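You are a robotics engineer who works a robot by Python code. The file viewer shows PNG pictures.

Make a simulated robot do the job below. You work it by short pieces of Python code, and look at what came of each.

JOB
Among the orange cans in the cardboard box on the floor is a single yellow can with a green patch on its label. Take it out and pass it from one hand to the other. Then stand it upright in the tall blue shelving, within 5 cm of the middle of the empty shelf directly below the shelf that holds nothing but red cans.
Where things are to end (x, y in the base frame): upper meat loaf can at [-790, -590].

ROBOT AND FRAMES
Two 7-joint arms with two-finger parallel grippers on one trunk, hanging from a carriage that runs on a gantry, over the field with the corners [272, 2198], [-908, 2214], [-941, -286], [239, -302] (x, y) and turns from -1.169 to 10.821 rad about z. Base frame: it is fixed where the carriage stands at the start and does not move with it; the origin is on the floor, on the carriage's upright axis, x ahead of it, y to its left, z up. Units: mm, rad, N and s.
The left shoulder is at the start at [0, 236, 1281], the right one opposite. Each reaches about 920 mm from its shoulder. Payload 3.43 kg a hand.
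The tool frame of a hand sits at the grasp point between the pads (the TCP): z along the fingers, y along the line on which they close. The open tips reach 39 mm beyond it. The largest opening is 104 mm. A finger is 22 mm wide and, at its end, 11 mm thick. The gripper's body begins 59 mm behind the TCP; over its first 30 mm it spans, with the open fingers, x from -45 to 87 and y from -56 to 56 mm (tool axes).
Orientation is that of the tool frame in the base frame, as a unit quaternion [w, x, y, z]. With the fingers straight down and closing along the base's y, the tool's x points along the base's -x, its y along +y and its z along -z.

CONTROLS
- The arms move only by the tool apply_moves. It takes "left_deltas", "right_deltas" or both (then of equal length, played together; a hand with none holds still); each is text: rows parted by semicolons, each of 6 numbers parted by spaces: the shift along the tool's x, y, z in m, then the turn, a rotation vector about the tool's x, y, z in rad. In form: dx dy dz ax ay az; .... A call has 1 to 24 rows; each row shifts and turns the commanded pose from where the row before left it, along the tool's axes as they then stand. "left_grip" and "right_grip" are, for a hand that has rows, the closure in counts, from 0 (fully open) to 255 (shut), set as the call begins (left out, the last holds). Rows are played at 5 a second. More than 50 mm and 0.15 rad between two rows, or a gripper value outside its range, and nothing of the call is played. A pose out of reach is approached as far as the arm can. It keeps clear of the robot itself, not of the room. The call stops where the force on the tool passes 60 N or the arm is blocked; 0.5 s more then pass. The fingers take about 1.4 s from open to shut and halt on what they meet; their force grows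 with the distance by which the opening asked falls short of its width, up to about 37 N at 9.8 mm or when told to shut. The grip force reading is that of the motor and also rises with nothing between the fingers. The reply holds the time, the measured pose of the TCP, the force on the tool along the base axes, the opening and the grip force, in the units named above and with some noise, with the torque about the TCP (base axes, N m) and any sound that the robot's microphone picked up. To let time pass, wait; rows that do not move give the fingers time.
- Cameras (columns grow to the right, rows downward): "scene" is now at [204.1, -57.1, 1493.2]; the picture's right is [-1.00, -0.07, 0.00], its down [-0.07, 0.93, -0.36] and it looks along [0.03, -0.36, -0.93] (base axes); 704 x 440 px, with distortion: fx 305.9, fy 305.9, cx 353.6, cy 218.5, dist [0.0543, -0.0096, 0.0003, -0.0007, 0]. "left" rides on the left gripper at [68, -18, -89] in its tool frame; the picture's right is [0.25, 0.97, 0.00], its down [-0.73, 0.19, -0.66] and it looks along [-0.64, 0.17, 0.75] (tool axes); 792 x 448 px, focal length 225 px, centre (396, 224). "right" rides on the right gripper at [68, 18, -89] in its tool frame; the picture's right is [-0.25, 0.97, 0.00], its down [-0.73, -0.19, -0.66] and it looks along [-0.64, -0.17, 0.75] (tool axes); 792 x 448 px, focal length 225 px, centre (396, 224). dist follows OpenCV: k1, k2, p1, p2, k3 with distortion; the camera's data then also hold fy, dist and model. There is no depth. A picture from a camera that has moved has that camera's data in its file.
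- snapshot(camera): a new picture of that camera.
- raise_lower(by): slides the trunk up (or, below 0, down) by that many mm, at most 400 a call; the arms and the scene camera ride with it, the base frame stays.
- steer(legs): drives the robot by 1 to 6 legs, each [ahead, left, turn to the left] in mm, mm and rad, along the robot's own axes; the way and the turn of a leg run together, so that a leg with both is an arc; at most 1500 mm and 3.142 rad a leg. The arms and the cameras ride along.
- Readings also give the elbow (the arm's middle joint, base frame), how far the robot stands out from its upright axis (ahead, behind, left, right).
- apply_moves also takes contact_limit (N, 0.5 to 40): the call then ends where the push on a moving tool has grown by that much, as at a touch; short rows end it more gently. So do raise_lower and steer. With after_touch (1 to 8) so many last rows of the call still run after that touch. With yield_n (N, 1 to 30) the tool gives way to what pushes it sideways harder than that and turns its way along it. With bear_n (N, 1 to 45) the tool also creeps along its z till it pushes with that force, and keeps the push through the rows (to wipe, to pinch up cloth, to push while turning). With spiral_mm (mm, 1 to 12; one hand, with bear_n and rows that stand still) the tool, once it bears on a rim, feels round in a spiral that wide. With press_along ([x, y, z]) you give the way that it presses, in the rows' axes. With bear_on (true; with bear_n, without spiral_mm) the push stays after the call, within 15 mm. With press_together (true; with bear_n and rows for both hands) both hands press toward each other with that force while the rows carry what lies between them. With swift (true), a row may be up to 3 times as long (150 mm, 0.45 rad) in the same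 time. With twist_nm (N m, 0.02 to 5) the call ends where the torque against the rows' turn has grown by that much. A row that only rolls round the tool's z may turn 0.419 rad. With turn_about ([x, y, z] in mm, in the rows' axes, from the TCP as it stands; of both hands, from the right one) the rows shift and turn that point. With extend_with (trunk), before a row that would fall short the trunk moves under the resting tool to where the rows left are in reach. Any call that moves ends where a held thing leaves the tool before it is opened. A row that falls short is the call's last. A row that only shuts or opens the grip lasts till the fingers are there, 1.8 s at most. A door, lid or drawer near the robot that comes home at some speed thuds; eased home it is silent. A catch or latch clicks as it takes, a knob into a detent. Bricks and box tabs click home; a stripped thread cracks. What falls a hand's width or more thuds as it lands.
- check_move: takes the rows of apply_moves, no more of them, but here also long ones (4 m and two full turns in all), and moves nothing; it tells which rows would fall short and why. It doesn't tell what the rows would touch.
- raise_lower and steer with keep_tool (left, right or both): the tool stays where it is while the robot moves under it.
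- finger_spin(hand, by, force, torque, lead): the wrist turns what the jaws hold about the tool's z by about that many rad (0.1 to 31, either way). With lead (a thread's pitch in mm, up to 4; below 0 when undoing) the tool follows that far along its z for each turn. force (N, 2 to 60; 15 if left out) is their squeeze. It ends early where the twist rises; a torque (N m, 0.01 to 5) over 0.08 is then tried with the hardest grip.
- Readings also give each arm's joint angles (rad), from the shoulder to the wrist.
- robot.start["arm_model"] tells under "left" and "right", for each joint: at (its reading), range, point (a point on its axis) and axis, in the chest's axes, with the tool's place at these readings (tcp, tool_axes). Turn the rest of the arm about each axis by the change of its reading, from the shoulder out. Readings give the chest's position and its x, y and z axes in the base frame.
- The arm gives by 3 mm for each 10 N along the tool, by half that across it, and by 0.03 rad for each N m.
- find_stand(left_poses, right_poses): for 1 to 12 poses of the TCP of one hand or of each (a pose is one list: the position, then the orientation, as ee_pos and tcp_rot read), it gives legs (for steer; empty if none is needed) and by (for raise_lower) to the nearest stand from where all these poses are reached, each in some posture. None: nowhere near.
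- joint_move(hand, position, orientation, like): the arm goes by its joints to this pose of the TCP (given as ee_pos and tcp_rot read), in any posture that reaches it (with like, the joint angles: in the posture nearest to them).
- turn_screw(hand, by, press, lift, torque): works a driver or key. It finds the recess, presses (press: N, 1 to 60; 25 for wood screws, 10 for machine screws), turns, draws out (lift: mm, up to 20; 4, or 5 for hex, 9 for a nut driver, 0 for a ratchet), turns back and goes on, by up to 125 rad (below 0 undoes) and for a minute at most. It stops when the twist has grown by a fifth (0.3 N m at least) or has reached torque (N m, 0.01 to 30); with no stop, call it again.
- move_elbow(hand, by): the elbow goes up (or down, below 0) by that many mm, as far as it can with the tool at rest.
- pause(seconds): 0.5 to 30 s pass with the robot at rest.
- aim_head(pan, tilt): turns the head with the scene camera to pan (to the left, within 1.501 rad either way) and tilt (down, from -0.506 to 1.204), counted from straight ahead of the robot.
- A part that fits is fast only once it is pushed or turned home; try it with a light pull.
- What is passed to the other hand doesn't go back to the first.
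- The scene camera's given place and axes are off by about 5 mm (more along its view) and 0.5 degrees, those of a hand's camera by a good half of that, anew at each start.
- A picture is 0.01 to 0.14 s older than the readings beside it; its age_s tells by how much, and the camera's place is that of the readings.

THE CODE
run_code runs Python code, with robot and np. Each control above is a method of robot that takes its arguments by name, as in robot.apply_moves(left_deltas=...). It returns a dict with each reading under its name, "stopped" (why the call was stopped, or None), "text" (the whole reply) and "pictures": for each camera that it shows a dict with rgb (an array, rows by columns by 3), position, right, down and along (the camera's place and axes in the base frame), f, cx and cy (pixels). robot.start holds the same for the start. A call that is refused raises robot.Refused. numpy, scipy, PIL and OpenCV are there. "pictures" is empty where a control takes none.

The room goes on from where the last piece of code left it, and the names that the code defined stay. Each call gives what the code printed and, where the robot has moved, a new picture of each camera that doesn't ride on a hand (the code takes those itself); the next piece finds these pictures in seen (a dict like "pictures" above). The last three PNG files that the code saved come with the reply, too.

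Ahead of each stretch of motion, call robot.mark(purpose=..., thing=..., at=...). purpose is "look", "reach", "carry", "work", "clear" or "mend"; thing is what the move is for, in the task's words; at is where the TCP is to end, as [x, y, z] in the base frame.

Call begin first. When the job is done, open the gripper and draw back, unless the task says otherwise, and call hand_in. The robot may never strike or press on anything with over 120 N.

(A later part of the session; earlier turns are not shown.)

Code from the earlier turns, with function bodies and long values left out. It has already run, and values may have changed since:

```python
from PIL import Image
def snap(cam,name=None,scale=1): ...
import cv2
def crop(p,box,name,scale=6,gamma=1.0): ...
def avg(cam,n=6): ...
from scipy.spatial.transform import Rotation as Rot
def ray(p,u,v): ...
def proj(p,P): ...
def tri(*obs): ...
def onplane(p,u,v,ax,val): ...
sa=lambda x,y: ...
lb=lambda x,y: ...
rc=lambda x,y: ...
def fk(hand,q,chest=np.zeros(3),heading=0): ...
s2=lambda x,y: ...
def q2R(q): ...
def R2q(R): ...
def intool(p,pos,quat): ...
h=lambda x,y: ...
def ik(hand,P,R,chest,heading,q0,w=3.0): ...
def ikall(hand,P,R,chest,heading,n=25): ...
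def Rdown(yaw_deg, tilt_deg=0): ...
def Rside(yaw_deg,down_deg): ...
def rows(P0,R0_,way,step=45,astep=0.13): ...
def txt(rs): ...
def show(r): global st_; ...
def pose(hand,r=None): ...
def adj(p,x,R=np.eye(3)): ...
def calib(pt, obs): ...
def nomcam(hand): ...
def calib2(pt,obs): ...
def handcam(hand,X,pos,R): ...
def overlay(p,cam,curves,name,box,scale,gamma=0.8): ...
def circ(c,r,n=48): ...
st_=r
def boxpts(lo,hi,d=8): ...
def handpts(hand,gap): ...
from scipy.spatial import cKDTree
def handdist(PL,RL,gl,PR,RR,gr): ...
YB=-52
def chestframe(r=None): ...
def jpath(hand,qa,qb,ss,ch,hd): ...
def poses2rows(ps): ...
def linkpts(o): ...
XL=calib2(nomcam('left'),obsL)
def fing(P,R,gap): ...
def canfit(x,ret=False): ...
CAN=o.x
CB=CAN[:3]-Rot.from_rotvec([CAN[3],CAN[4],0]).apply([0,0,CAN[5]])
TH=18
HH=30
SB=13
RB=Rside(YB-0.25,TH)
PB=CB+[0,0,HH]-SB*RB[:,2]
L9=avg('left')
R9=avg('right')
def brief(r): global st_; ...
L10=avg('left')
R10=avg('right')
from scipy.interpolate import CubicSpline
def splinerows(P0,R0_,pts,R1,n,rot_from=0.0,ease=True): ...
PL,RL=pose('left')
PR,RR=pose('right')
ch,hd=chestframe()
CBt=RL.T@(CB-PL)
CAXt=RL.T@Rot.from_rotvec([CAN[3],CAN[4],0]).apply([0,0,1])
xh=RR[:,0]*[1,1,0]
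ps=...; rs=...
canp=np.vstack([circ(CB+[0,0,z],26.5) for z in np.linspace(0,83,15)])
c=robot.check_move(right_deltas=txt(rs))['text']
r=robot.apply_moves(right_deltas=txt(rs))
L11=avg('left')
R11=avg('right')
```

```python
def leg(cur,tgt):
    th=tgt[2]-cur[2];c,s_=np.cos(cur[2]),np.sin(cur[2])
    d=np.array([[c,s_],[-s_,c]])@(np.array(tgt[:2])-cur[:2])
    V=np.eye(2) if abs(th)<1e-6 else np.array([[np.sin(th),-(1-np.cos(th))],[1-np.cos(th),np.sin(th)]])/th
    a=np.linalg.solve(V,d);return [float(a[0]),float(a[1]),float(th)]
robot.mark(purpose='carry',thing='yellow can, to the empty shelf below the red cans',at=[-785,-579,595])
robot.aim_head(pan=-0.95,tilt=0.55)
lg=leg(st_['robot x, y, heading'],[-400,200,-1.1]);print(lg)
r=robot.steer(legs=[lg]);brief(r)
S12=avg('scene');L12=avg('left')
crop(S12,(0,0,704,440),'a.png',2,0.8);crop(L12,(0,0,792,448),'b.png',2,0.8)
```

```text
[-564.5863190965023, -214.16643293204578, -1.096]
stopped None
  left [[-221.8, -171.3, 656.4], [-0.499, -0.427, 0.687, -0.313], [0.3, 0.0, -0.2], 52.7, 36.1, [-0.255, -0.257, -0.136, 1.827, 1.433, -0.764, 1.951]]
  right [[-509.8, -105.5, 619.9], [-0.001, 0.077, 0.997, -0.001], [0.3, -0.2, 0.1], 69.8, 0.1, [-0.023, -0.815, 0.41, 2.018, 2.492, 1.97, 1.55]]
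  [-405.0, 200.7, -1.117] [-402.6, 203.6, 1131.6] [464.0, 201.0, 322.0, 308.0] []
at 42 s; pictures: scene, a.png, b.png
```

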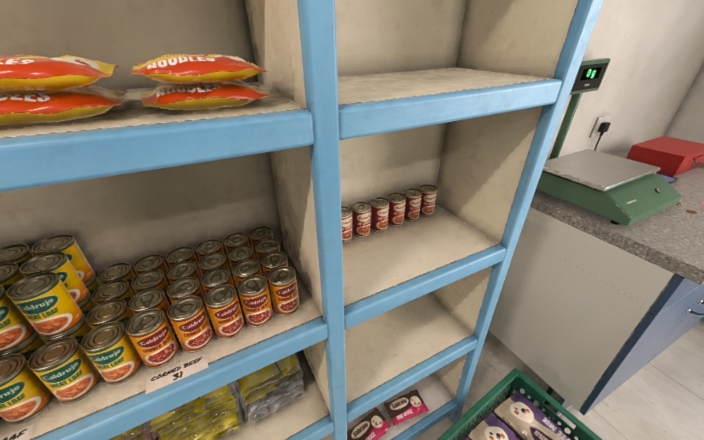

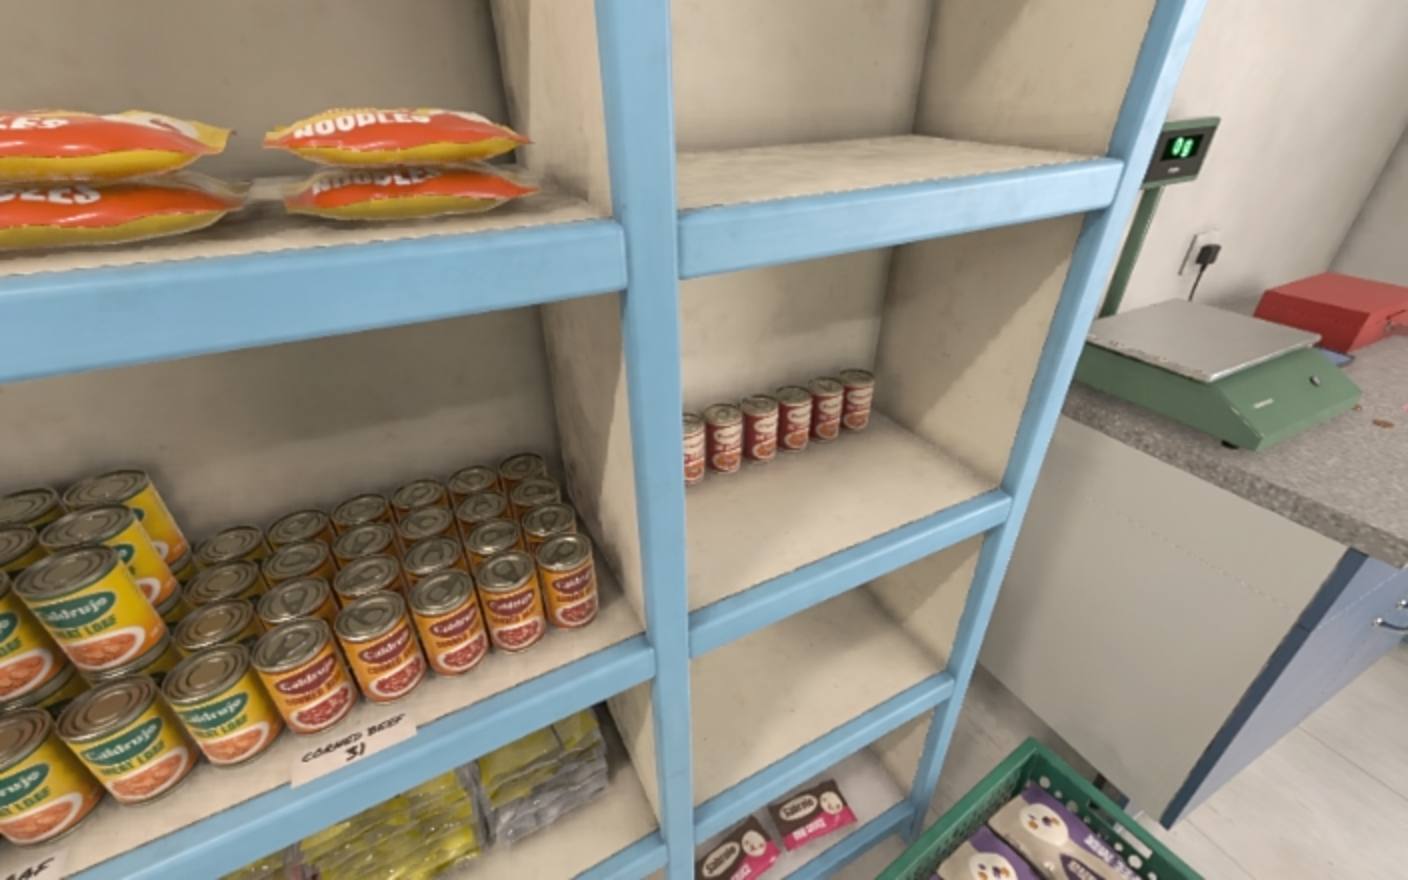

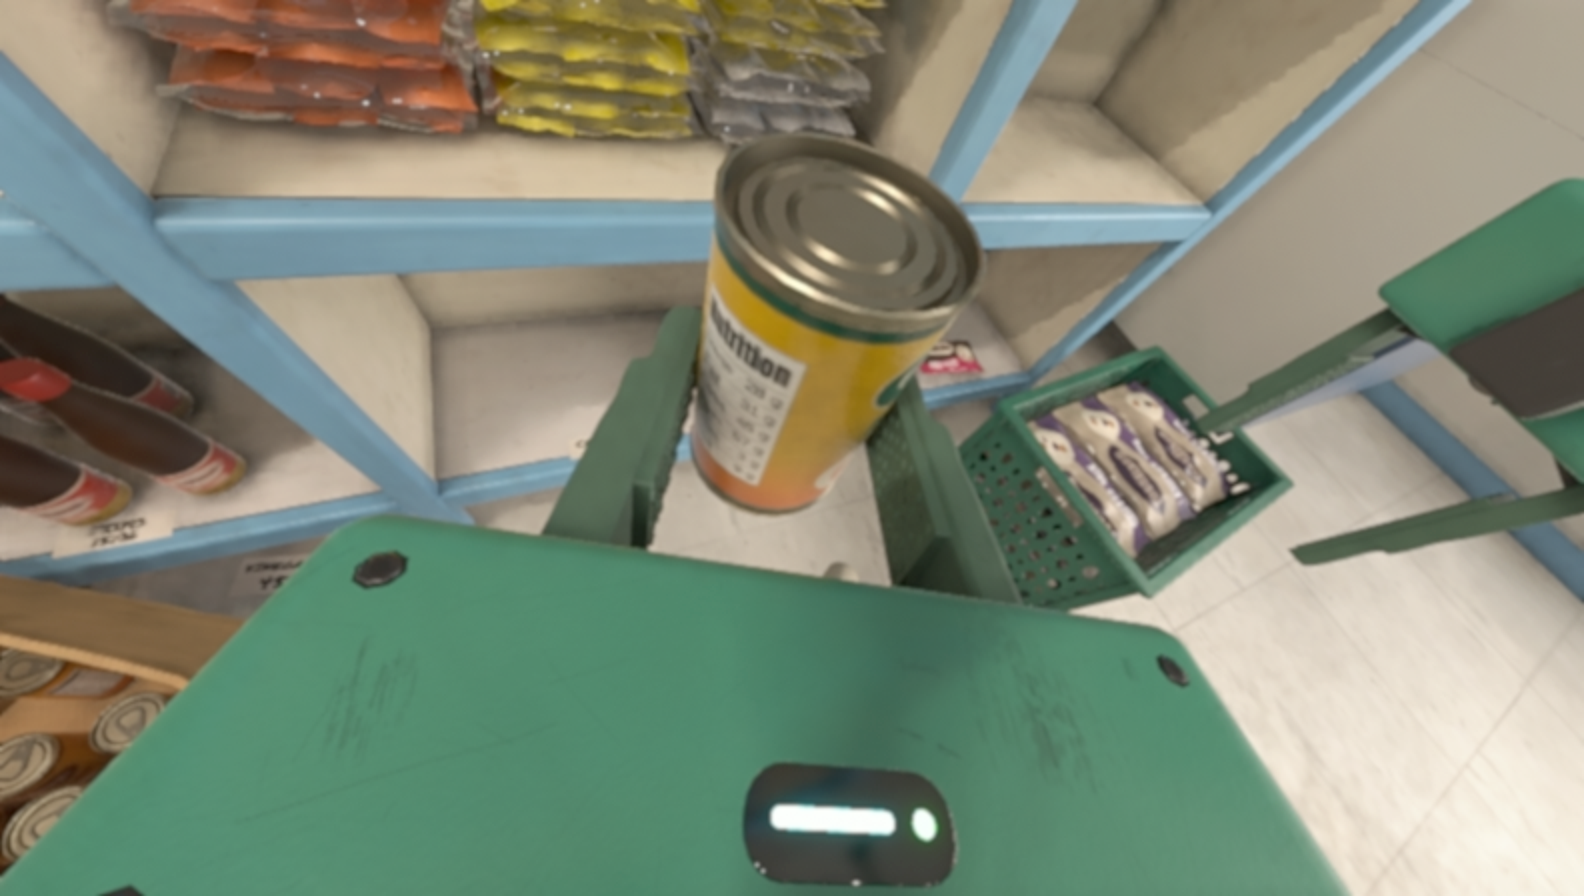

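```python
c12=handcam('left',XL,*pose('left'))
sx=lambda x,y:(S12,x/2-.5,y/2-.5);lx=lambda x,y:(c12,x/2-.5,y/2-.5)
print('shelf front far corner',tri(sx(947,671),lx(1203,206)))
print('shelf back far corner',tri(sx(863,586),lx(1095,104)))
print('crate corner',tri(sx(1031,738),lx(1158,346)))
for n,(x,y) in dict(near=(695,808),far=(947,671),upnear=(690,612),upnear_b=(692,658),upfar=(1002,489),upfar_b=(1005,521),topn=(680,211)).items(): print(n,onplane(*sx(x,y),1,-455))
print('left cam front edge',[onplane(*lx(x,y),2,560) for x,y in[(155,197),(700,201),(970,203),(1203,206)]])
print('post foot',onplane(*sx(918,846),2,0))
print('counter floor',onplane(*sx(1168,828),2,0),onplane(*sx(1168,828),2,100),onplane(*sx(980,660),2,100),onplane(*sx(1097,776),2,0))
for z in(850,880,910): print('counter top',z,onplane(*sx(1355,548),2,z),onplane(*sx(1400,566),2,z),onplane(*sx(1065,412),2,z))
crop(S12,(330,230,520,440),'a.png',5,0.8);crop(L12,(460,0,740,200),'b.png',5,0.8)
```

```text
shelf front far corner (array([-1040.4,  -467.6,   514.8]), [1.3, 1.3])
shelf back far corner (array([-1034.5,  -700.3,   520.6]), [19.7, 19.7])
crate corner (array([-1275.7,  -405.5,   243.9]), [3.4, 3.4])
near [-556.1 -455.   556.4]
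far [-1017.1  -455.    544.7]
upnear [-554.5 -455.   915.7]
upnear_b [-555.8 -455.   845.6]
upfar [-1017.8  -455.    908.9]
upfar_b [-1047.1  -455.    843.6]
topn [-553.7 -455.  1305.7]
left cam front edge [array([ -11.4, -408.8,  560. ]), array([-270.6, -406.8,  560. ]), array([-513.5, -404.9,  560. ]), array([-874.7, -399.8,  560. ])]
post foot [-1058.2  -436.2     0. ]
counter floor [-1547.   -222.8     0. ] [-1461.8  -211.    100. ] [-1459.6  -647.9   100. ] [-1521.   -356.5     0. ]
counter top 850 [-1378.9  -210.5   850. ] [-1384.6  -171.    850. ] [-1390.6  -610.8   850. ]
counter top 880 [-1322.6  -202.1   880. ] [-1328.   -164.8   880. ] [-1333.7  -580.3   880. ]
counter top 910 [-1266.4  -193.7   910. ] [-1271.5  -158.6   910. ] [-1276.8  -549.8   910. ]
at 42 s; pictures: a.png, b.png
```

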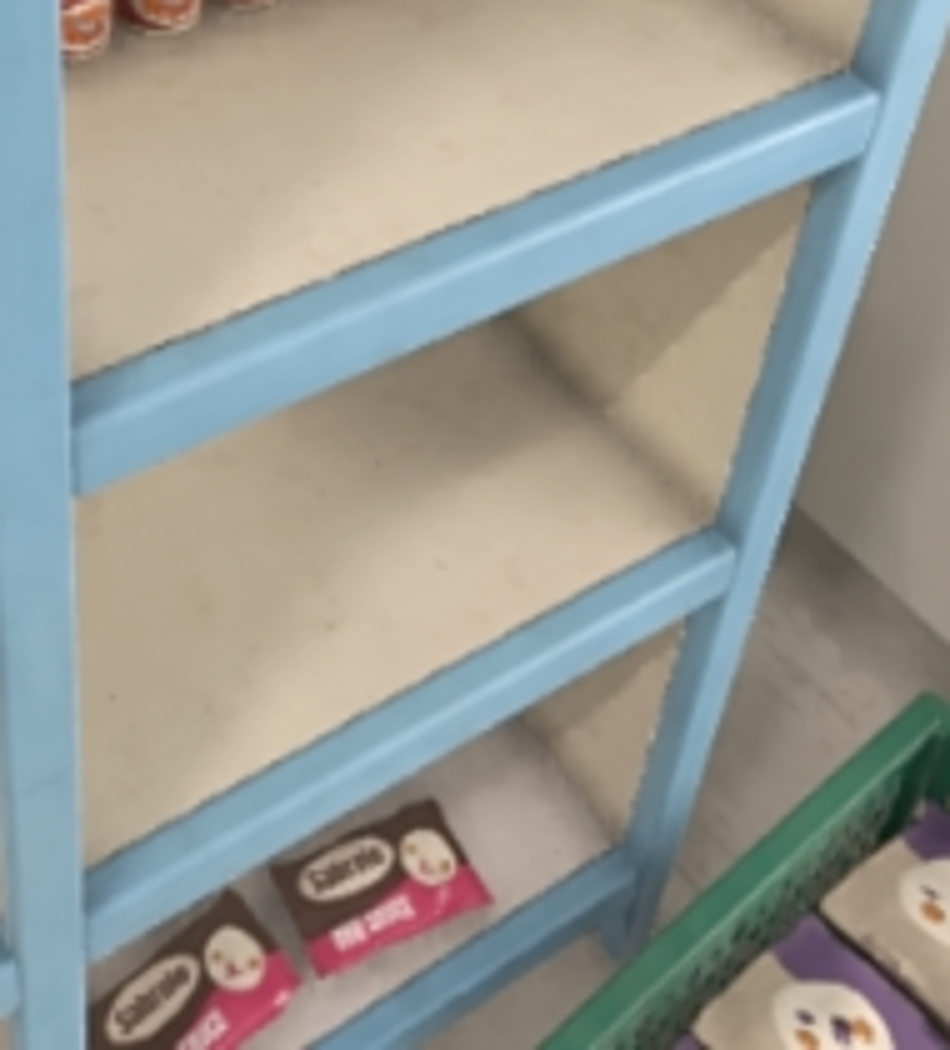

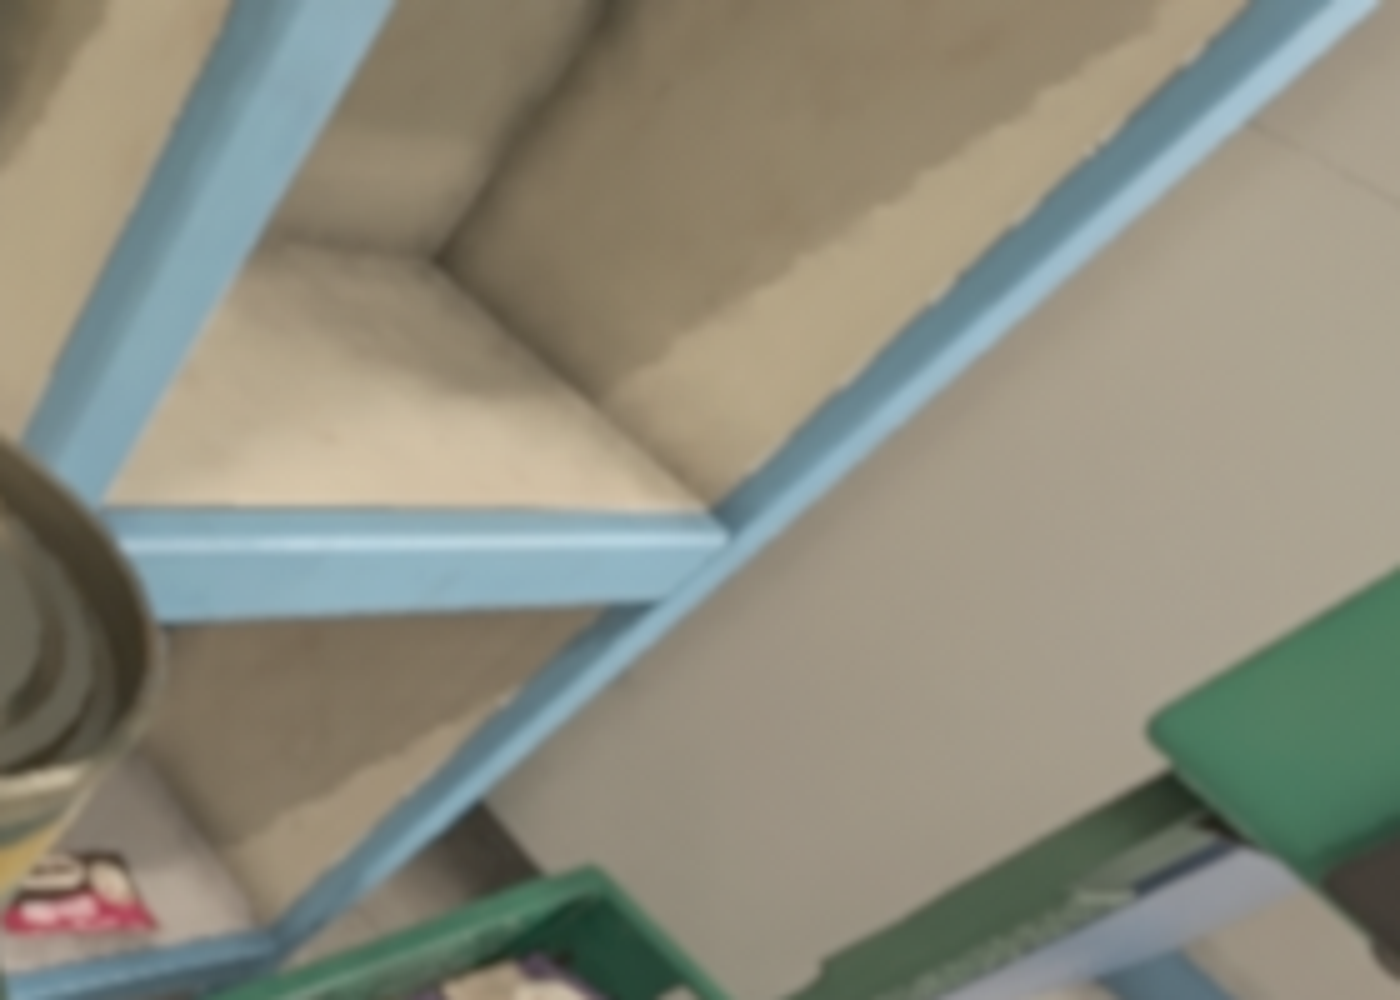

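```python
print(proj(c12,[[-1300,0,0],[-1300,200,0],[-1100,300,0],[-900,200,0]])*2)
RP=Rside(-115,18);PP=np.array([-790,-590,515])-RP@CBt
print(PP,ik('left',PP,RP,[-905,5,1052],-1.1,st_['left_joint angles'],0.5))
robot.aim_head(pan=-0.45,tilt=0.95)
lg=leg(st_['robot x, y, heading'],[-905,8,-1.1]);print(lg)
r=robot.steer(legs=[lg]);brief(r)
assert r['stopped'] is None
c13=handcam('left',XL,*pose('left'));L13=avg('left');S13=avg('scene')
r=robot.raise_lower(by=-80);brief(r)
c14=handcam('left',XL,*pose('left'));L14=avg('left');S14=avg('scene');R14=avg('right')
crop(S14,(0,0,704,440),'a.png',2,0.8);crop(L13,(0,0,792,448),'b.png',2,0.8);crop(L14,(0,0,792,448),'c.png',2,0.8)
```

```text
[[1184.115  554.122]
 [1251.634  645.36 ]
 [1236.016  742.726]
 [1131.557  731.057]]
[-785.154 -580.673  548.913] (array([-0.479,  0.502, -0.206,  0.962,  1.619, -0.471,  1.628]), np.float64(0.004797212221070931))
[-50.530477289019714, -533.4668462909412, 0.016999999999999904]
stopped None
  left [[-733.5, -366.5, 654.7], [-0.497, -0.43, 0.685, -0.315], [-0.4, -0.4, 0.0], 52.7, 35.8, [-0.255, -0.257, -0.136, 1.826, 1.435, -0.764, 1.95]]
  right [[-1022.0, -303.2, 619.4], [-0.003, 0.072, 0.997, -0.001], [0.3, 0.6, 0.0], 69.8, 0.1, [-0.023, -0.815, 0.41, 2.018, 2.492, 1.972, 1.55]]
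  [-918.5, 4.8, -1.111] [-918.4, 7.5, 1130.6] [464.0, 201.0, 322.0, 309.0] []
stopped None
  left [[-733.9, -365.8, 575.5], [-0.497, -0.43, 0.685, -0.315], [-0.3, 0.0, 0.4], 52.7, 35.7, [-0.257, -0.258, -0.138, 1.827, 1.435, -0.763, 1.95]]
  right [[-1022.3, -303.9, 540.1], [-0.003, 0.072, 0.997, -0.001], [-0.4, 0.2, -1.5], 69.8, 0.0, [-0.021, -0.82, 0.419, 2.014, 2.492, 1.97, 1.55]]
  [-918.6, 4.8, -1.111] [-917.5, 6.3, 1051.6] [464.0, 201.0, 322.0, 308.0] []
at 49 s; pictures: scene, a.png, b.png, c.png
```

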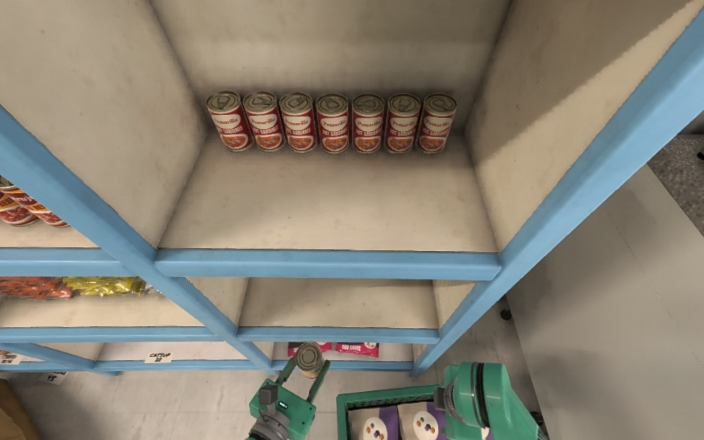

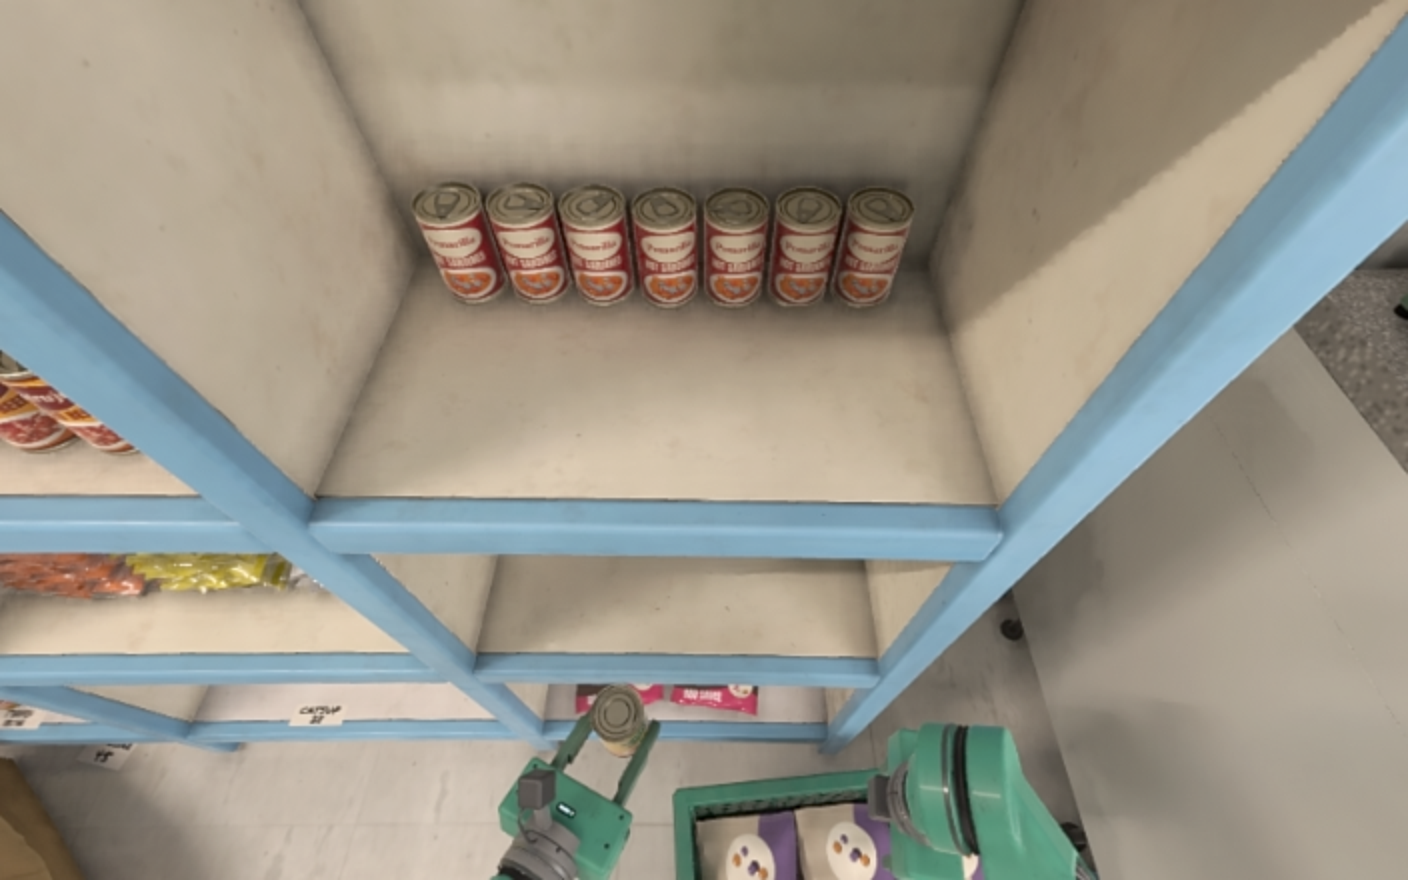

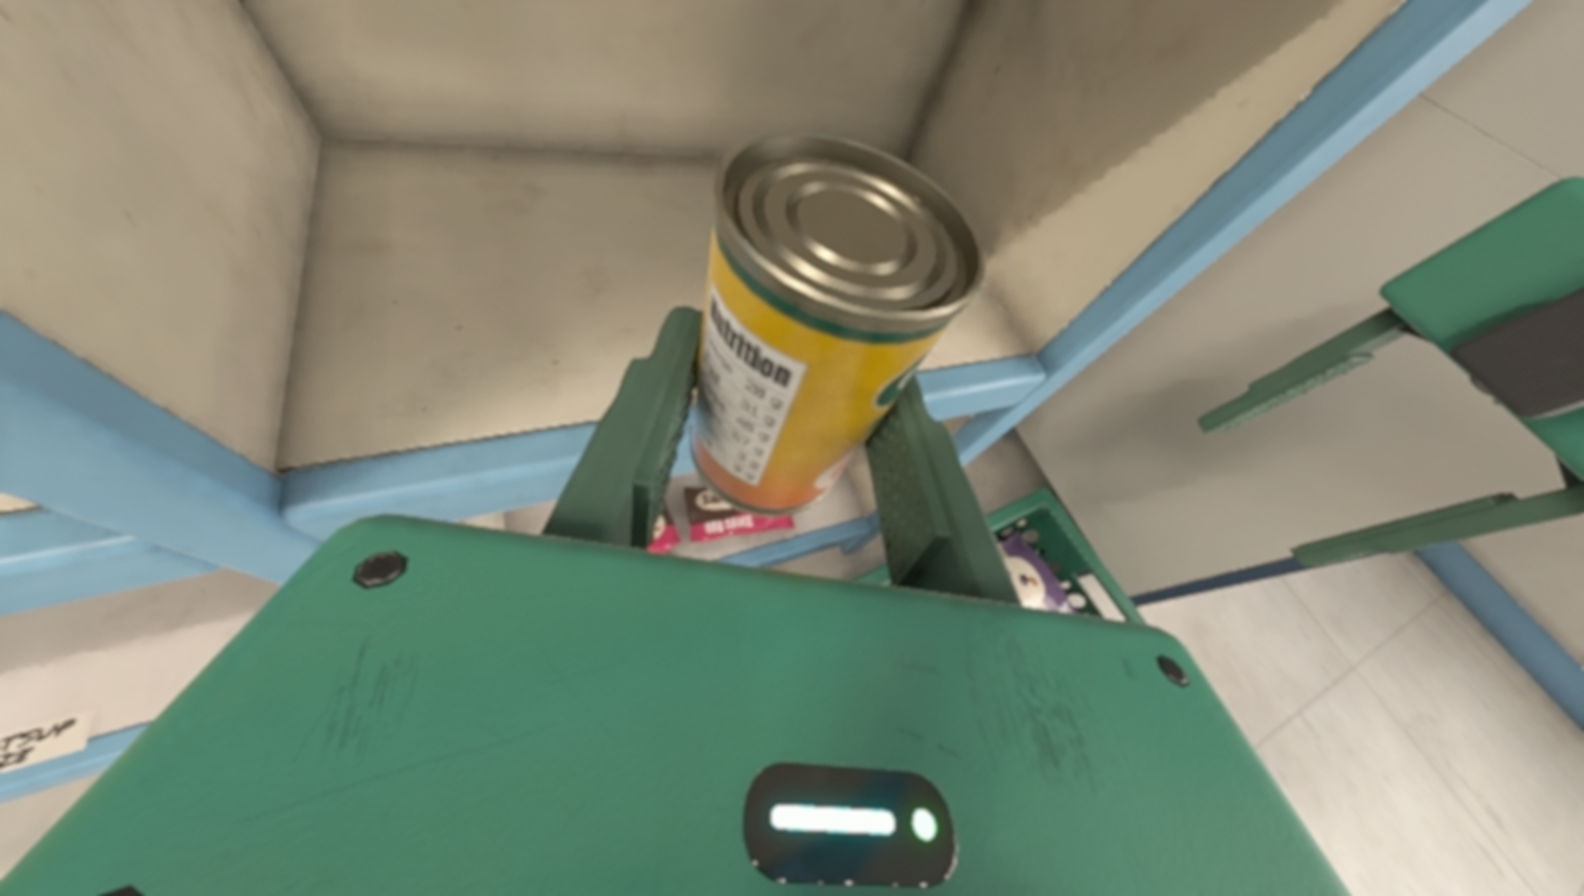

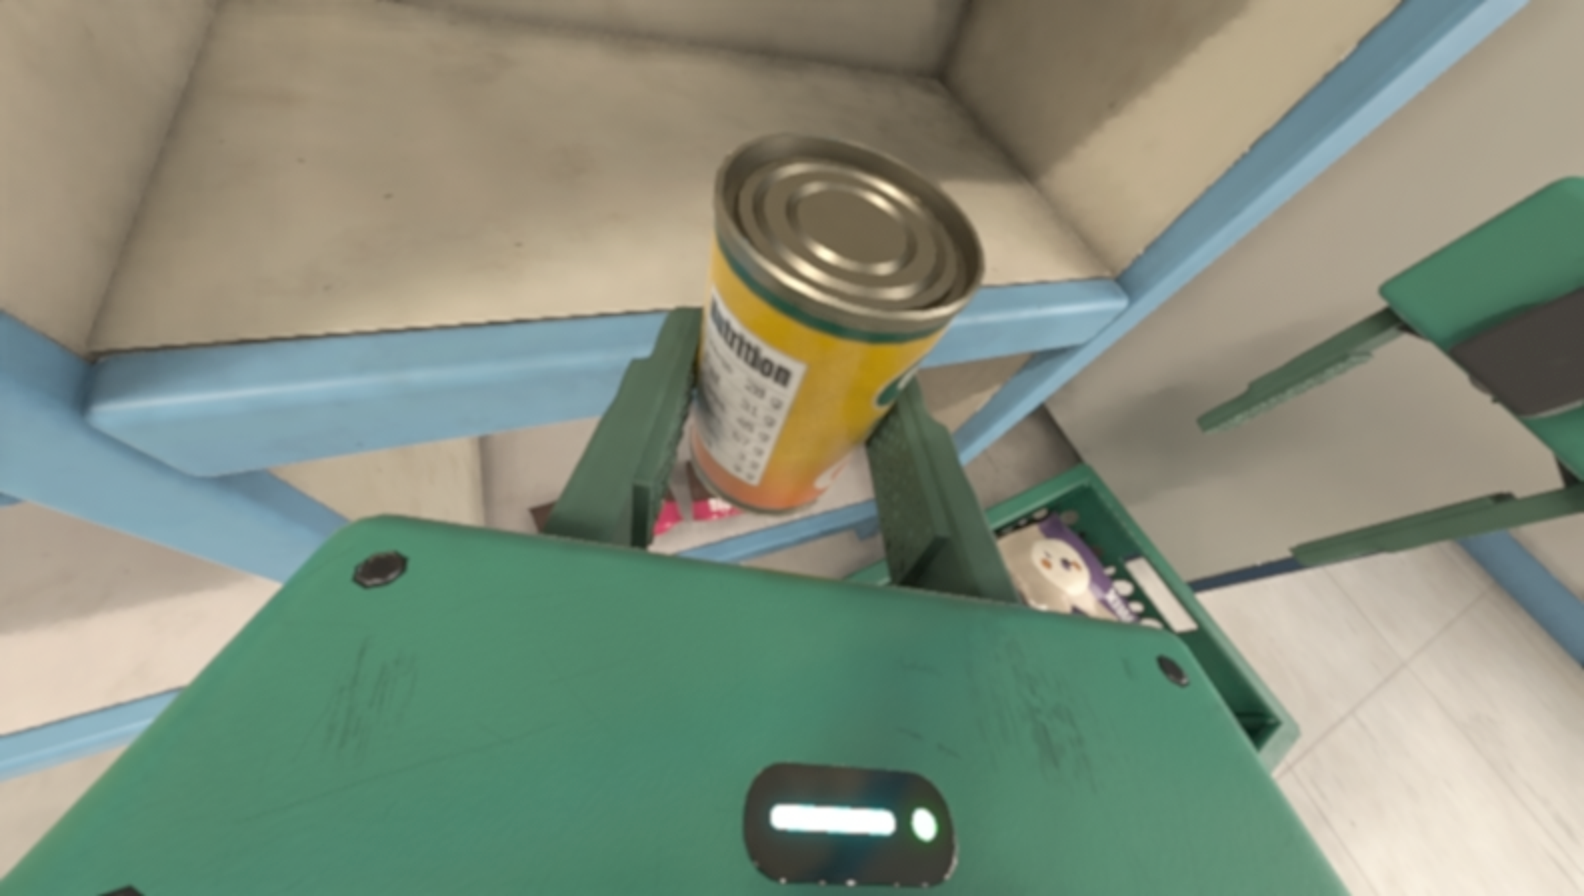

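```python
h2=lambda c,x,y:(c,x/2-.5,y/2-.5)
print('FL',tri(h2(c13,279,472),h2(c14,90,355),h2(S14,477,652)),tri(h2(c13,279,472),h2(c14,90,355)))
print('FR',tri(h2(c13,1036,354),h2(c14,1116,278),h2(S14,877,659),h2(c12,1203,206)),tri(h2(c13,1036,354),h2(c14,1116,278)))
print('speck',tri(h2(c13,459,327),h2(c14,388,196)),tri(h2(c13,559,362),h2(c14,519,244)))
print('BR',tri(h2(c14,941,81),h2(c12,1095,104)),'BL',onplane(*h2(c13,322,141),2,515))
print('upper bar',onplane(*h2(S14,340,554),1,-448),onplane(*h2(S14,985,561),1,-443))
PL,RL=pose('left');print('can bottom',PL+RL@CBt,'axis',RL@CAXt)
RP=RL;PP=np.array([-790,-590,515])-RP@CBt
rs,ps=splinerows(PL,RL,[(PL+PP)/2+[0,0,13],PP+[0,12,20],PP+[0,0,13]],RP,10)
print([p.round() for p,_ in ps])
print(robot.check_move(left_deltas=txt(rs+rows(PP+[0,0,13],RP,[(PP-[0,0,10],RP)])))['text'])
```

```text
FL (array([-543.6, -475.8,  506.8]), [2.5, 1.5, 2.3]) (array([-552.7, -467.3,  517.3]), [0.0, 0.0])
FR (array([-1030.5,  -462.6,   519. ]), [1.9, 3.0, 5.2, 1.6]) (array([-1030.4,  -460. ,   520. ]), [0.5, 0.5])
speck (array([-624.9, -546.8,  516.5]), [0.1, 0.1]) (array([-673.1, -510.1,  519.4]), [0.6, 0.6])
BR (array([-1044.7,  -730.6,   516.7]), [1.8, 1.8]) BL [-553.3 -729.3  515. ]
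upper bar [-548.1 -448.   846.3] [-1030.5  -443.    853.9]
can bottom [-738.735 -375.176  541.599] axis [-0.003  0.007  1.   ]
[array([-734., -366.,  576.]), array([-737., -380.,  575.]), array([-741., -399.,  574.]), array([-746., -421.,  574.]), array([-752., -447.,  574.]), array([-760., -474.,  575.]), array([-769., -502.,  578.]), array([-777., -528.,  578.]), array([-783., -550.,  575.]), array([-785., -568.,  569.]), array([-785., -581.,  562.])]
every row is in reach
at 49 s; pictures: scene
```

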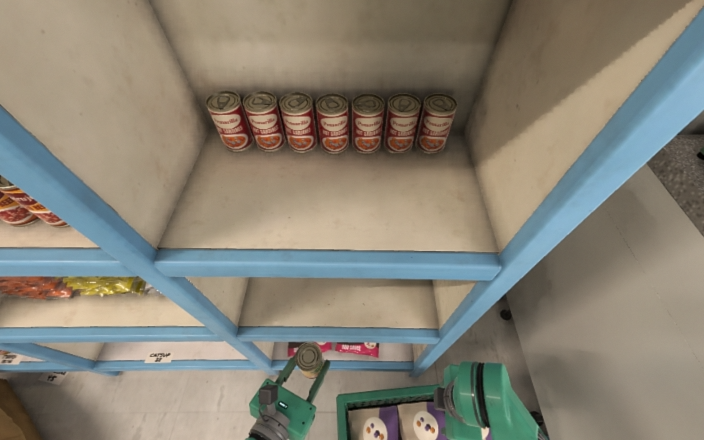

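```python
RP=Rot.from_rotvec(np.cross(RL@CAXt,[0,0,1])).as_matrix()@RL
PP=np.array([-790.5,-590,517])-RP@CBt
robot.mark(purpose='carry',thing='yellow can, onto the middle of the empty shelf',at=list(map(float,PP)))
E=PP+[0,0,12]
rs,ps=splinerows(PL,RL,[(PL+E)/2+[0,0,7]],RP,9) if False else splinerows(PL,RL,[(PL+E)/2+[0,0,7],E],RP,9)
r=robot.apply_moves(left_deltas=txt(rs));brief(r)
assert r['stopped'] is None
c15=handcam('left',XL,*pose('left'));L15=avg('left')
r=robot.apply_moves(left_deltas=txt(rows(E,RP,[(E-[0,0,20],RP)],2.0)),contact_limit=3.5);brief(r)
c16=handcam('left',XL,*pose('left'));L16=avg('left');R16=avg('right')
P_,R_=pose('left');print('can bottom',P_+R_@CBt)
crop(L15,(200,0,600,320),'a.png',3,0.8);crop(L16,(200,0,600,320),'b.png',3,0.8);crop(R16,(0,0,792,448),'c.png',2,0.8)
```

```text
stopped None
  left [[-784.3, -581.6, 561.2], [-0.497, -0.431, 0.686, -0.311], [0.5, -0.2, -0.4], 52.7, 35.7, [-0.443, 0.469, -0.176, 1.016, 1.506, -0.522, 1.766]]
  right [[-1022.2, -303.7, 539.7], [-0.003, 0.072, 0.997, -0.001], [0.3, 0.4, -0.3], 69.8, 0.1, [-0.021, -0.82, 0.417, 2.014, 2.492, 1.969, 1.55]]
  [-918.6, 4.8, -1.111] [-917.5, 6.4, 1051.6] [634.0, 201.0, 330.0, 308.0] []
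stopped stopped in row 6 (left hand): the force on the tool changed by as much as was asked; the commanded pose now lies on the row's line, as far along as the tool got
  left [[-784.5, -582.4, 557.2], [-0.498, -0.431, 0.684, -0.313], [-0.1, 0.2, -0.4], 52.7, 35.9, [-0.442, 0.48, -0.183, 0.993, 1.566, -0.52, 1.702]]
  right [[-1022.2, -303.9, 539.7], [-0.002, 0.072, 0.997, -0.001], [-0.8, -0.2, 0.0], 69.8, 0.0, [-0.021, -0.82, 0.417, 2.014, 2.492, 1.969, 1.55]]
  [-918.6, 4.7, -1.111] [-917.5, 6.2, 1051.6] [634.0, 201.0, 330.0, 308.0] []
can bottom [-789.499 -591.698  523.301]
at 53 s; pictures: scene, a.png, b.png, c.png
```

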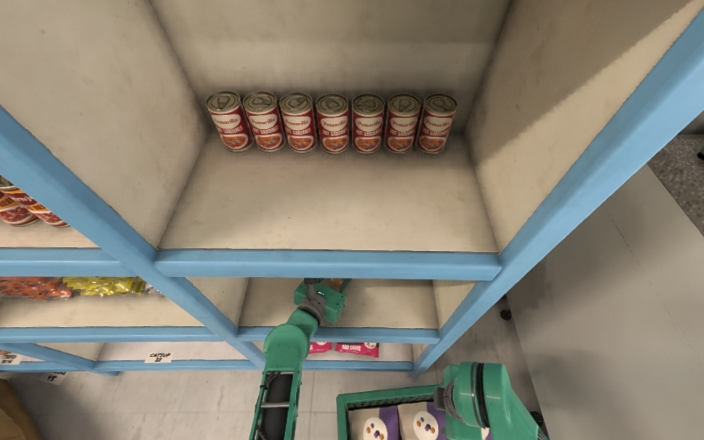

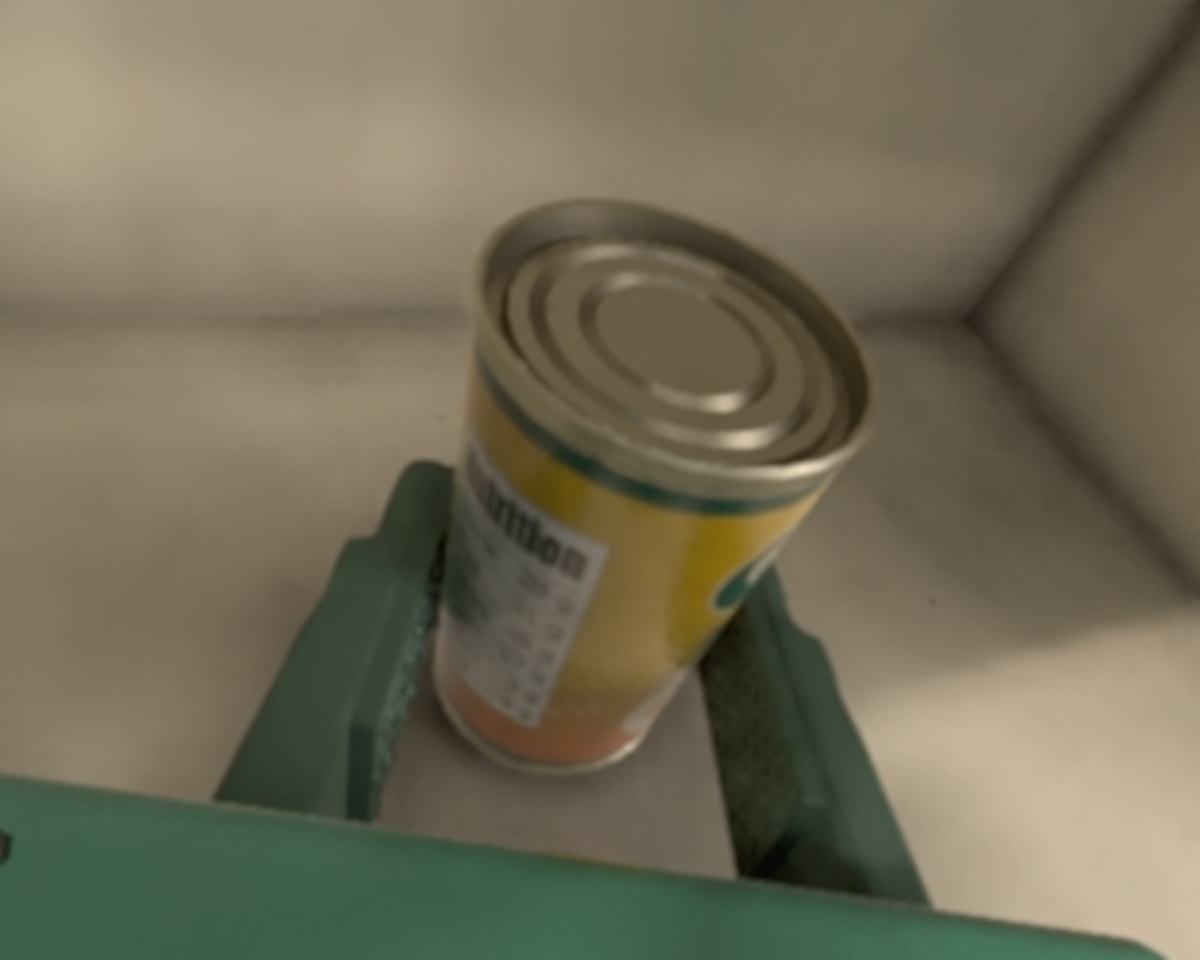

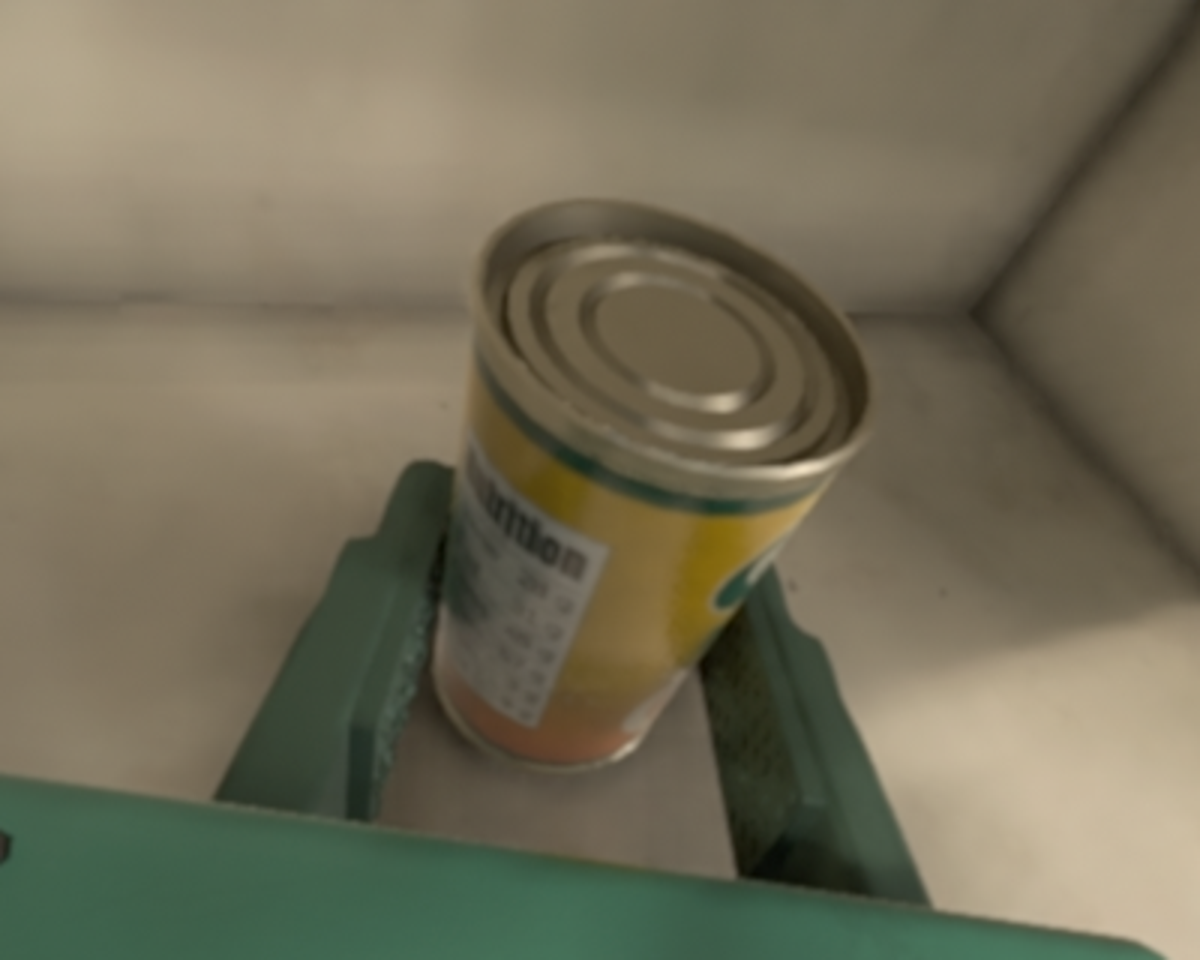

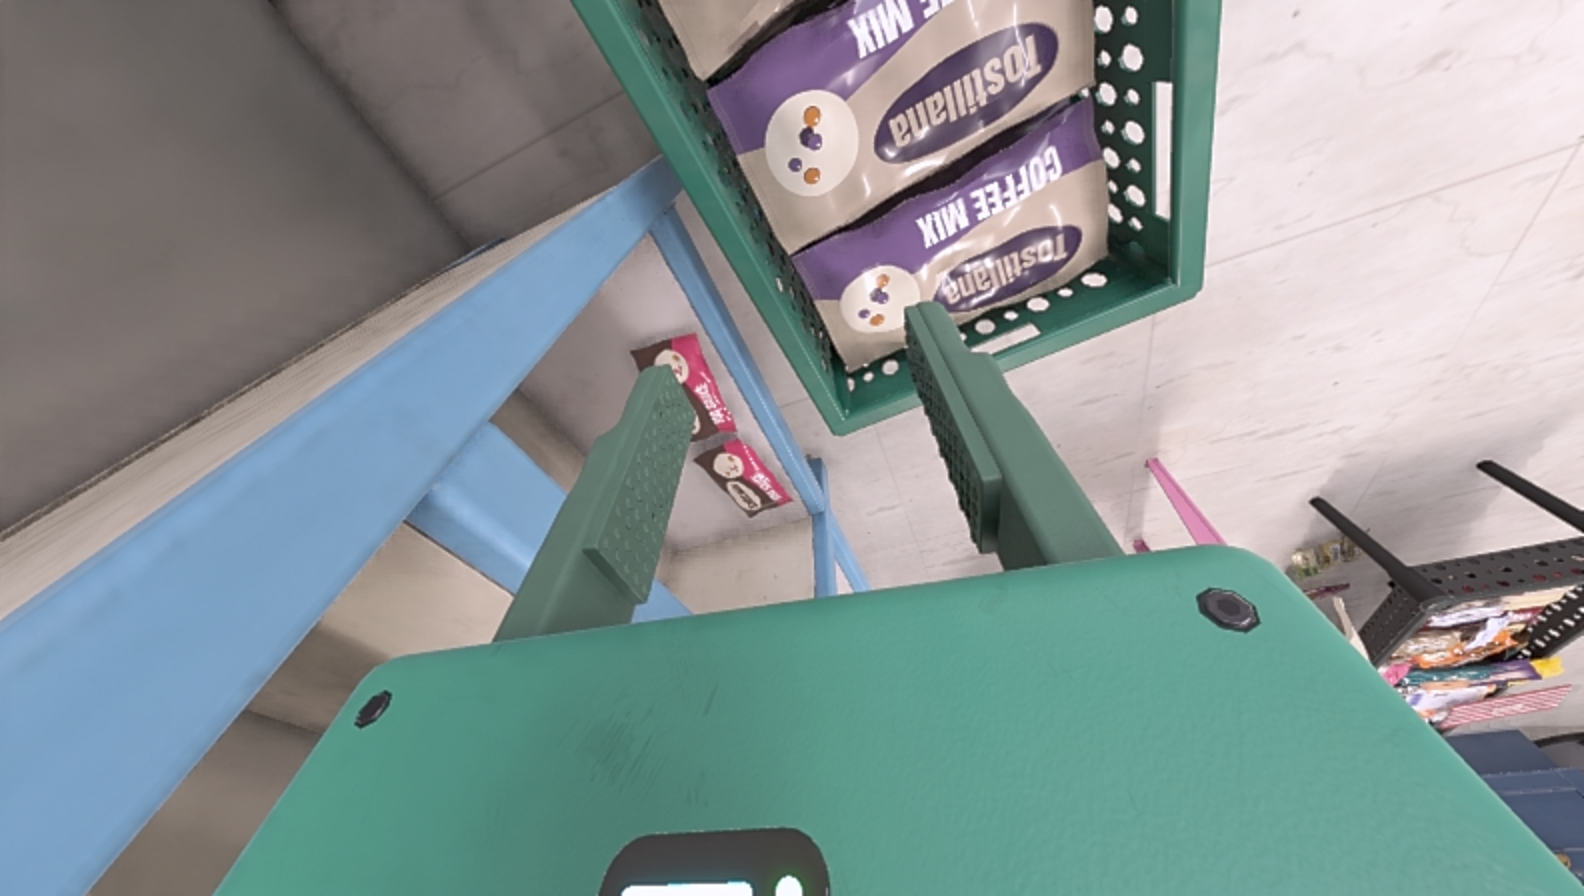

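```python
h3=lambda c,x,y:(c,200+x/3-.5,y/3-.5)
print('BR',tri(h2(c14,941,81),h3(c16,975,313),h3(c15,968,322)),tri(h2(c14,941,81),h2(c12,1095,104),h3(c16,975,313)))
for x,y in[(943,592),(793,586),(443,405)]:
    X=onplane(*h3(c16,x,y),2,520);print(X,proj(c14,X)*2,proj(c13,X)*2,proj(c12,X)*2)
print(L15['position'],L16['position'],st_['left_moment'])
r=robot.pause(seconds=0.8);print(r['text'])
st_=r
def enh(p,name):
    g=cv2.cvtColor(p['rgb'],cv2.COLOR_RGB2GRAY).astype(float);d=128+(g-cv2.GaussianBlur(g,(0,0),6))*9
    Image.fromarray(d.clip(0,255).astype(np.uint8)).resize((1584,896),Image.BICUBIC).save(name)
enh(L16,'a.png');enh(L13,'b.png')
```

```text
BR (array([-1041.9,  -726.4,   517.2]), [0.9, 1.5, 1.0]) (array([-1043.3,  -728.9,   517.4]), [1.8, 1.9, 0.7])
[-916.5 -594.3  520. ] [[893.326 153.176]] [[854.624 249.223]] [[1095.722  145.806]]
[-866.6 -605.7  520. ] [[825.723 139.859]] [[797.617 241.91 ]] [[1068.113  139.467]]
[-788.9 -682.9  520. ] [[683.431  67.786]] [[680.718 182.236]] [[999.497 105.286]]
[-742.  -532.1  654.6] [-739.5 -530.   649.8] [-0.06, -0.01, 0.02]
clock: 53.5
left_ee_pos: [-784.6, -582.4, 557.2]
left_tcp_rot: [-0.498, -0.431, 0.685, -0.313]
left_wrist_force: [-0.3, 0.1, -0.6]
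left_mean force: [-0.18, -0.21, -0.05]
left_moment: [-0.07, -0.02, 0.02]
left_finger_gap: 52.7
left_finger_force: 36.3
left_joint angles: [-0.442, 0.48, -0.183, 0.993, 1.566, -0.518, 1.702]
left_elbow: [-701.4, -47.2, 764.7]
right_ee_pos: [-1022.2, -304.0, 539.7]
right_tcp_rot: [-0.002, 0.072, 0.997, -0.001]
right_wrist_force: [0.3, -0.8, 0.7]
right_mean force: [-0.01, -0.16, -0.32]
right_moment: [-0.03, -0.01, 0.0]
right_finger_gap: 69.8
right_finger_force: 0.1
right_joint angles: [-0.021, -0.82, 0.417, 2.014, 2.492, 1.969, 1.55]
right_elbow: [-1197.5, 33.7, 776.0]
trunk travel left (down, up): [-64.0, 576.0]
robot x, y, heading: [-918.6, 4.8, -1.111]
stands out: [634.0, 201.0, 330.0, 308.0]
chest position: [-917.5, 6.2, 1051.6]
chest axes: [[0.4445, -0.8958, 0.0], [0.8958, 0.4445, 0.0], [0.0, 0.0, 1.0]]
head pan, tilt: [-0.45, 0.948]
at 54 s; pictures: scene, a.png, b.png
```

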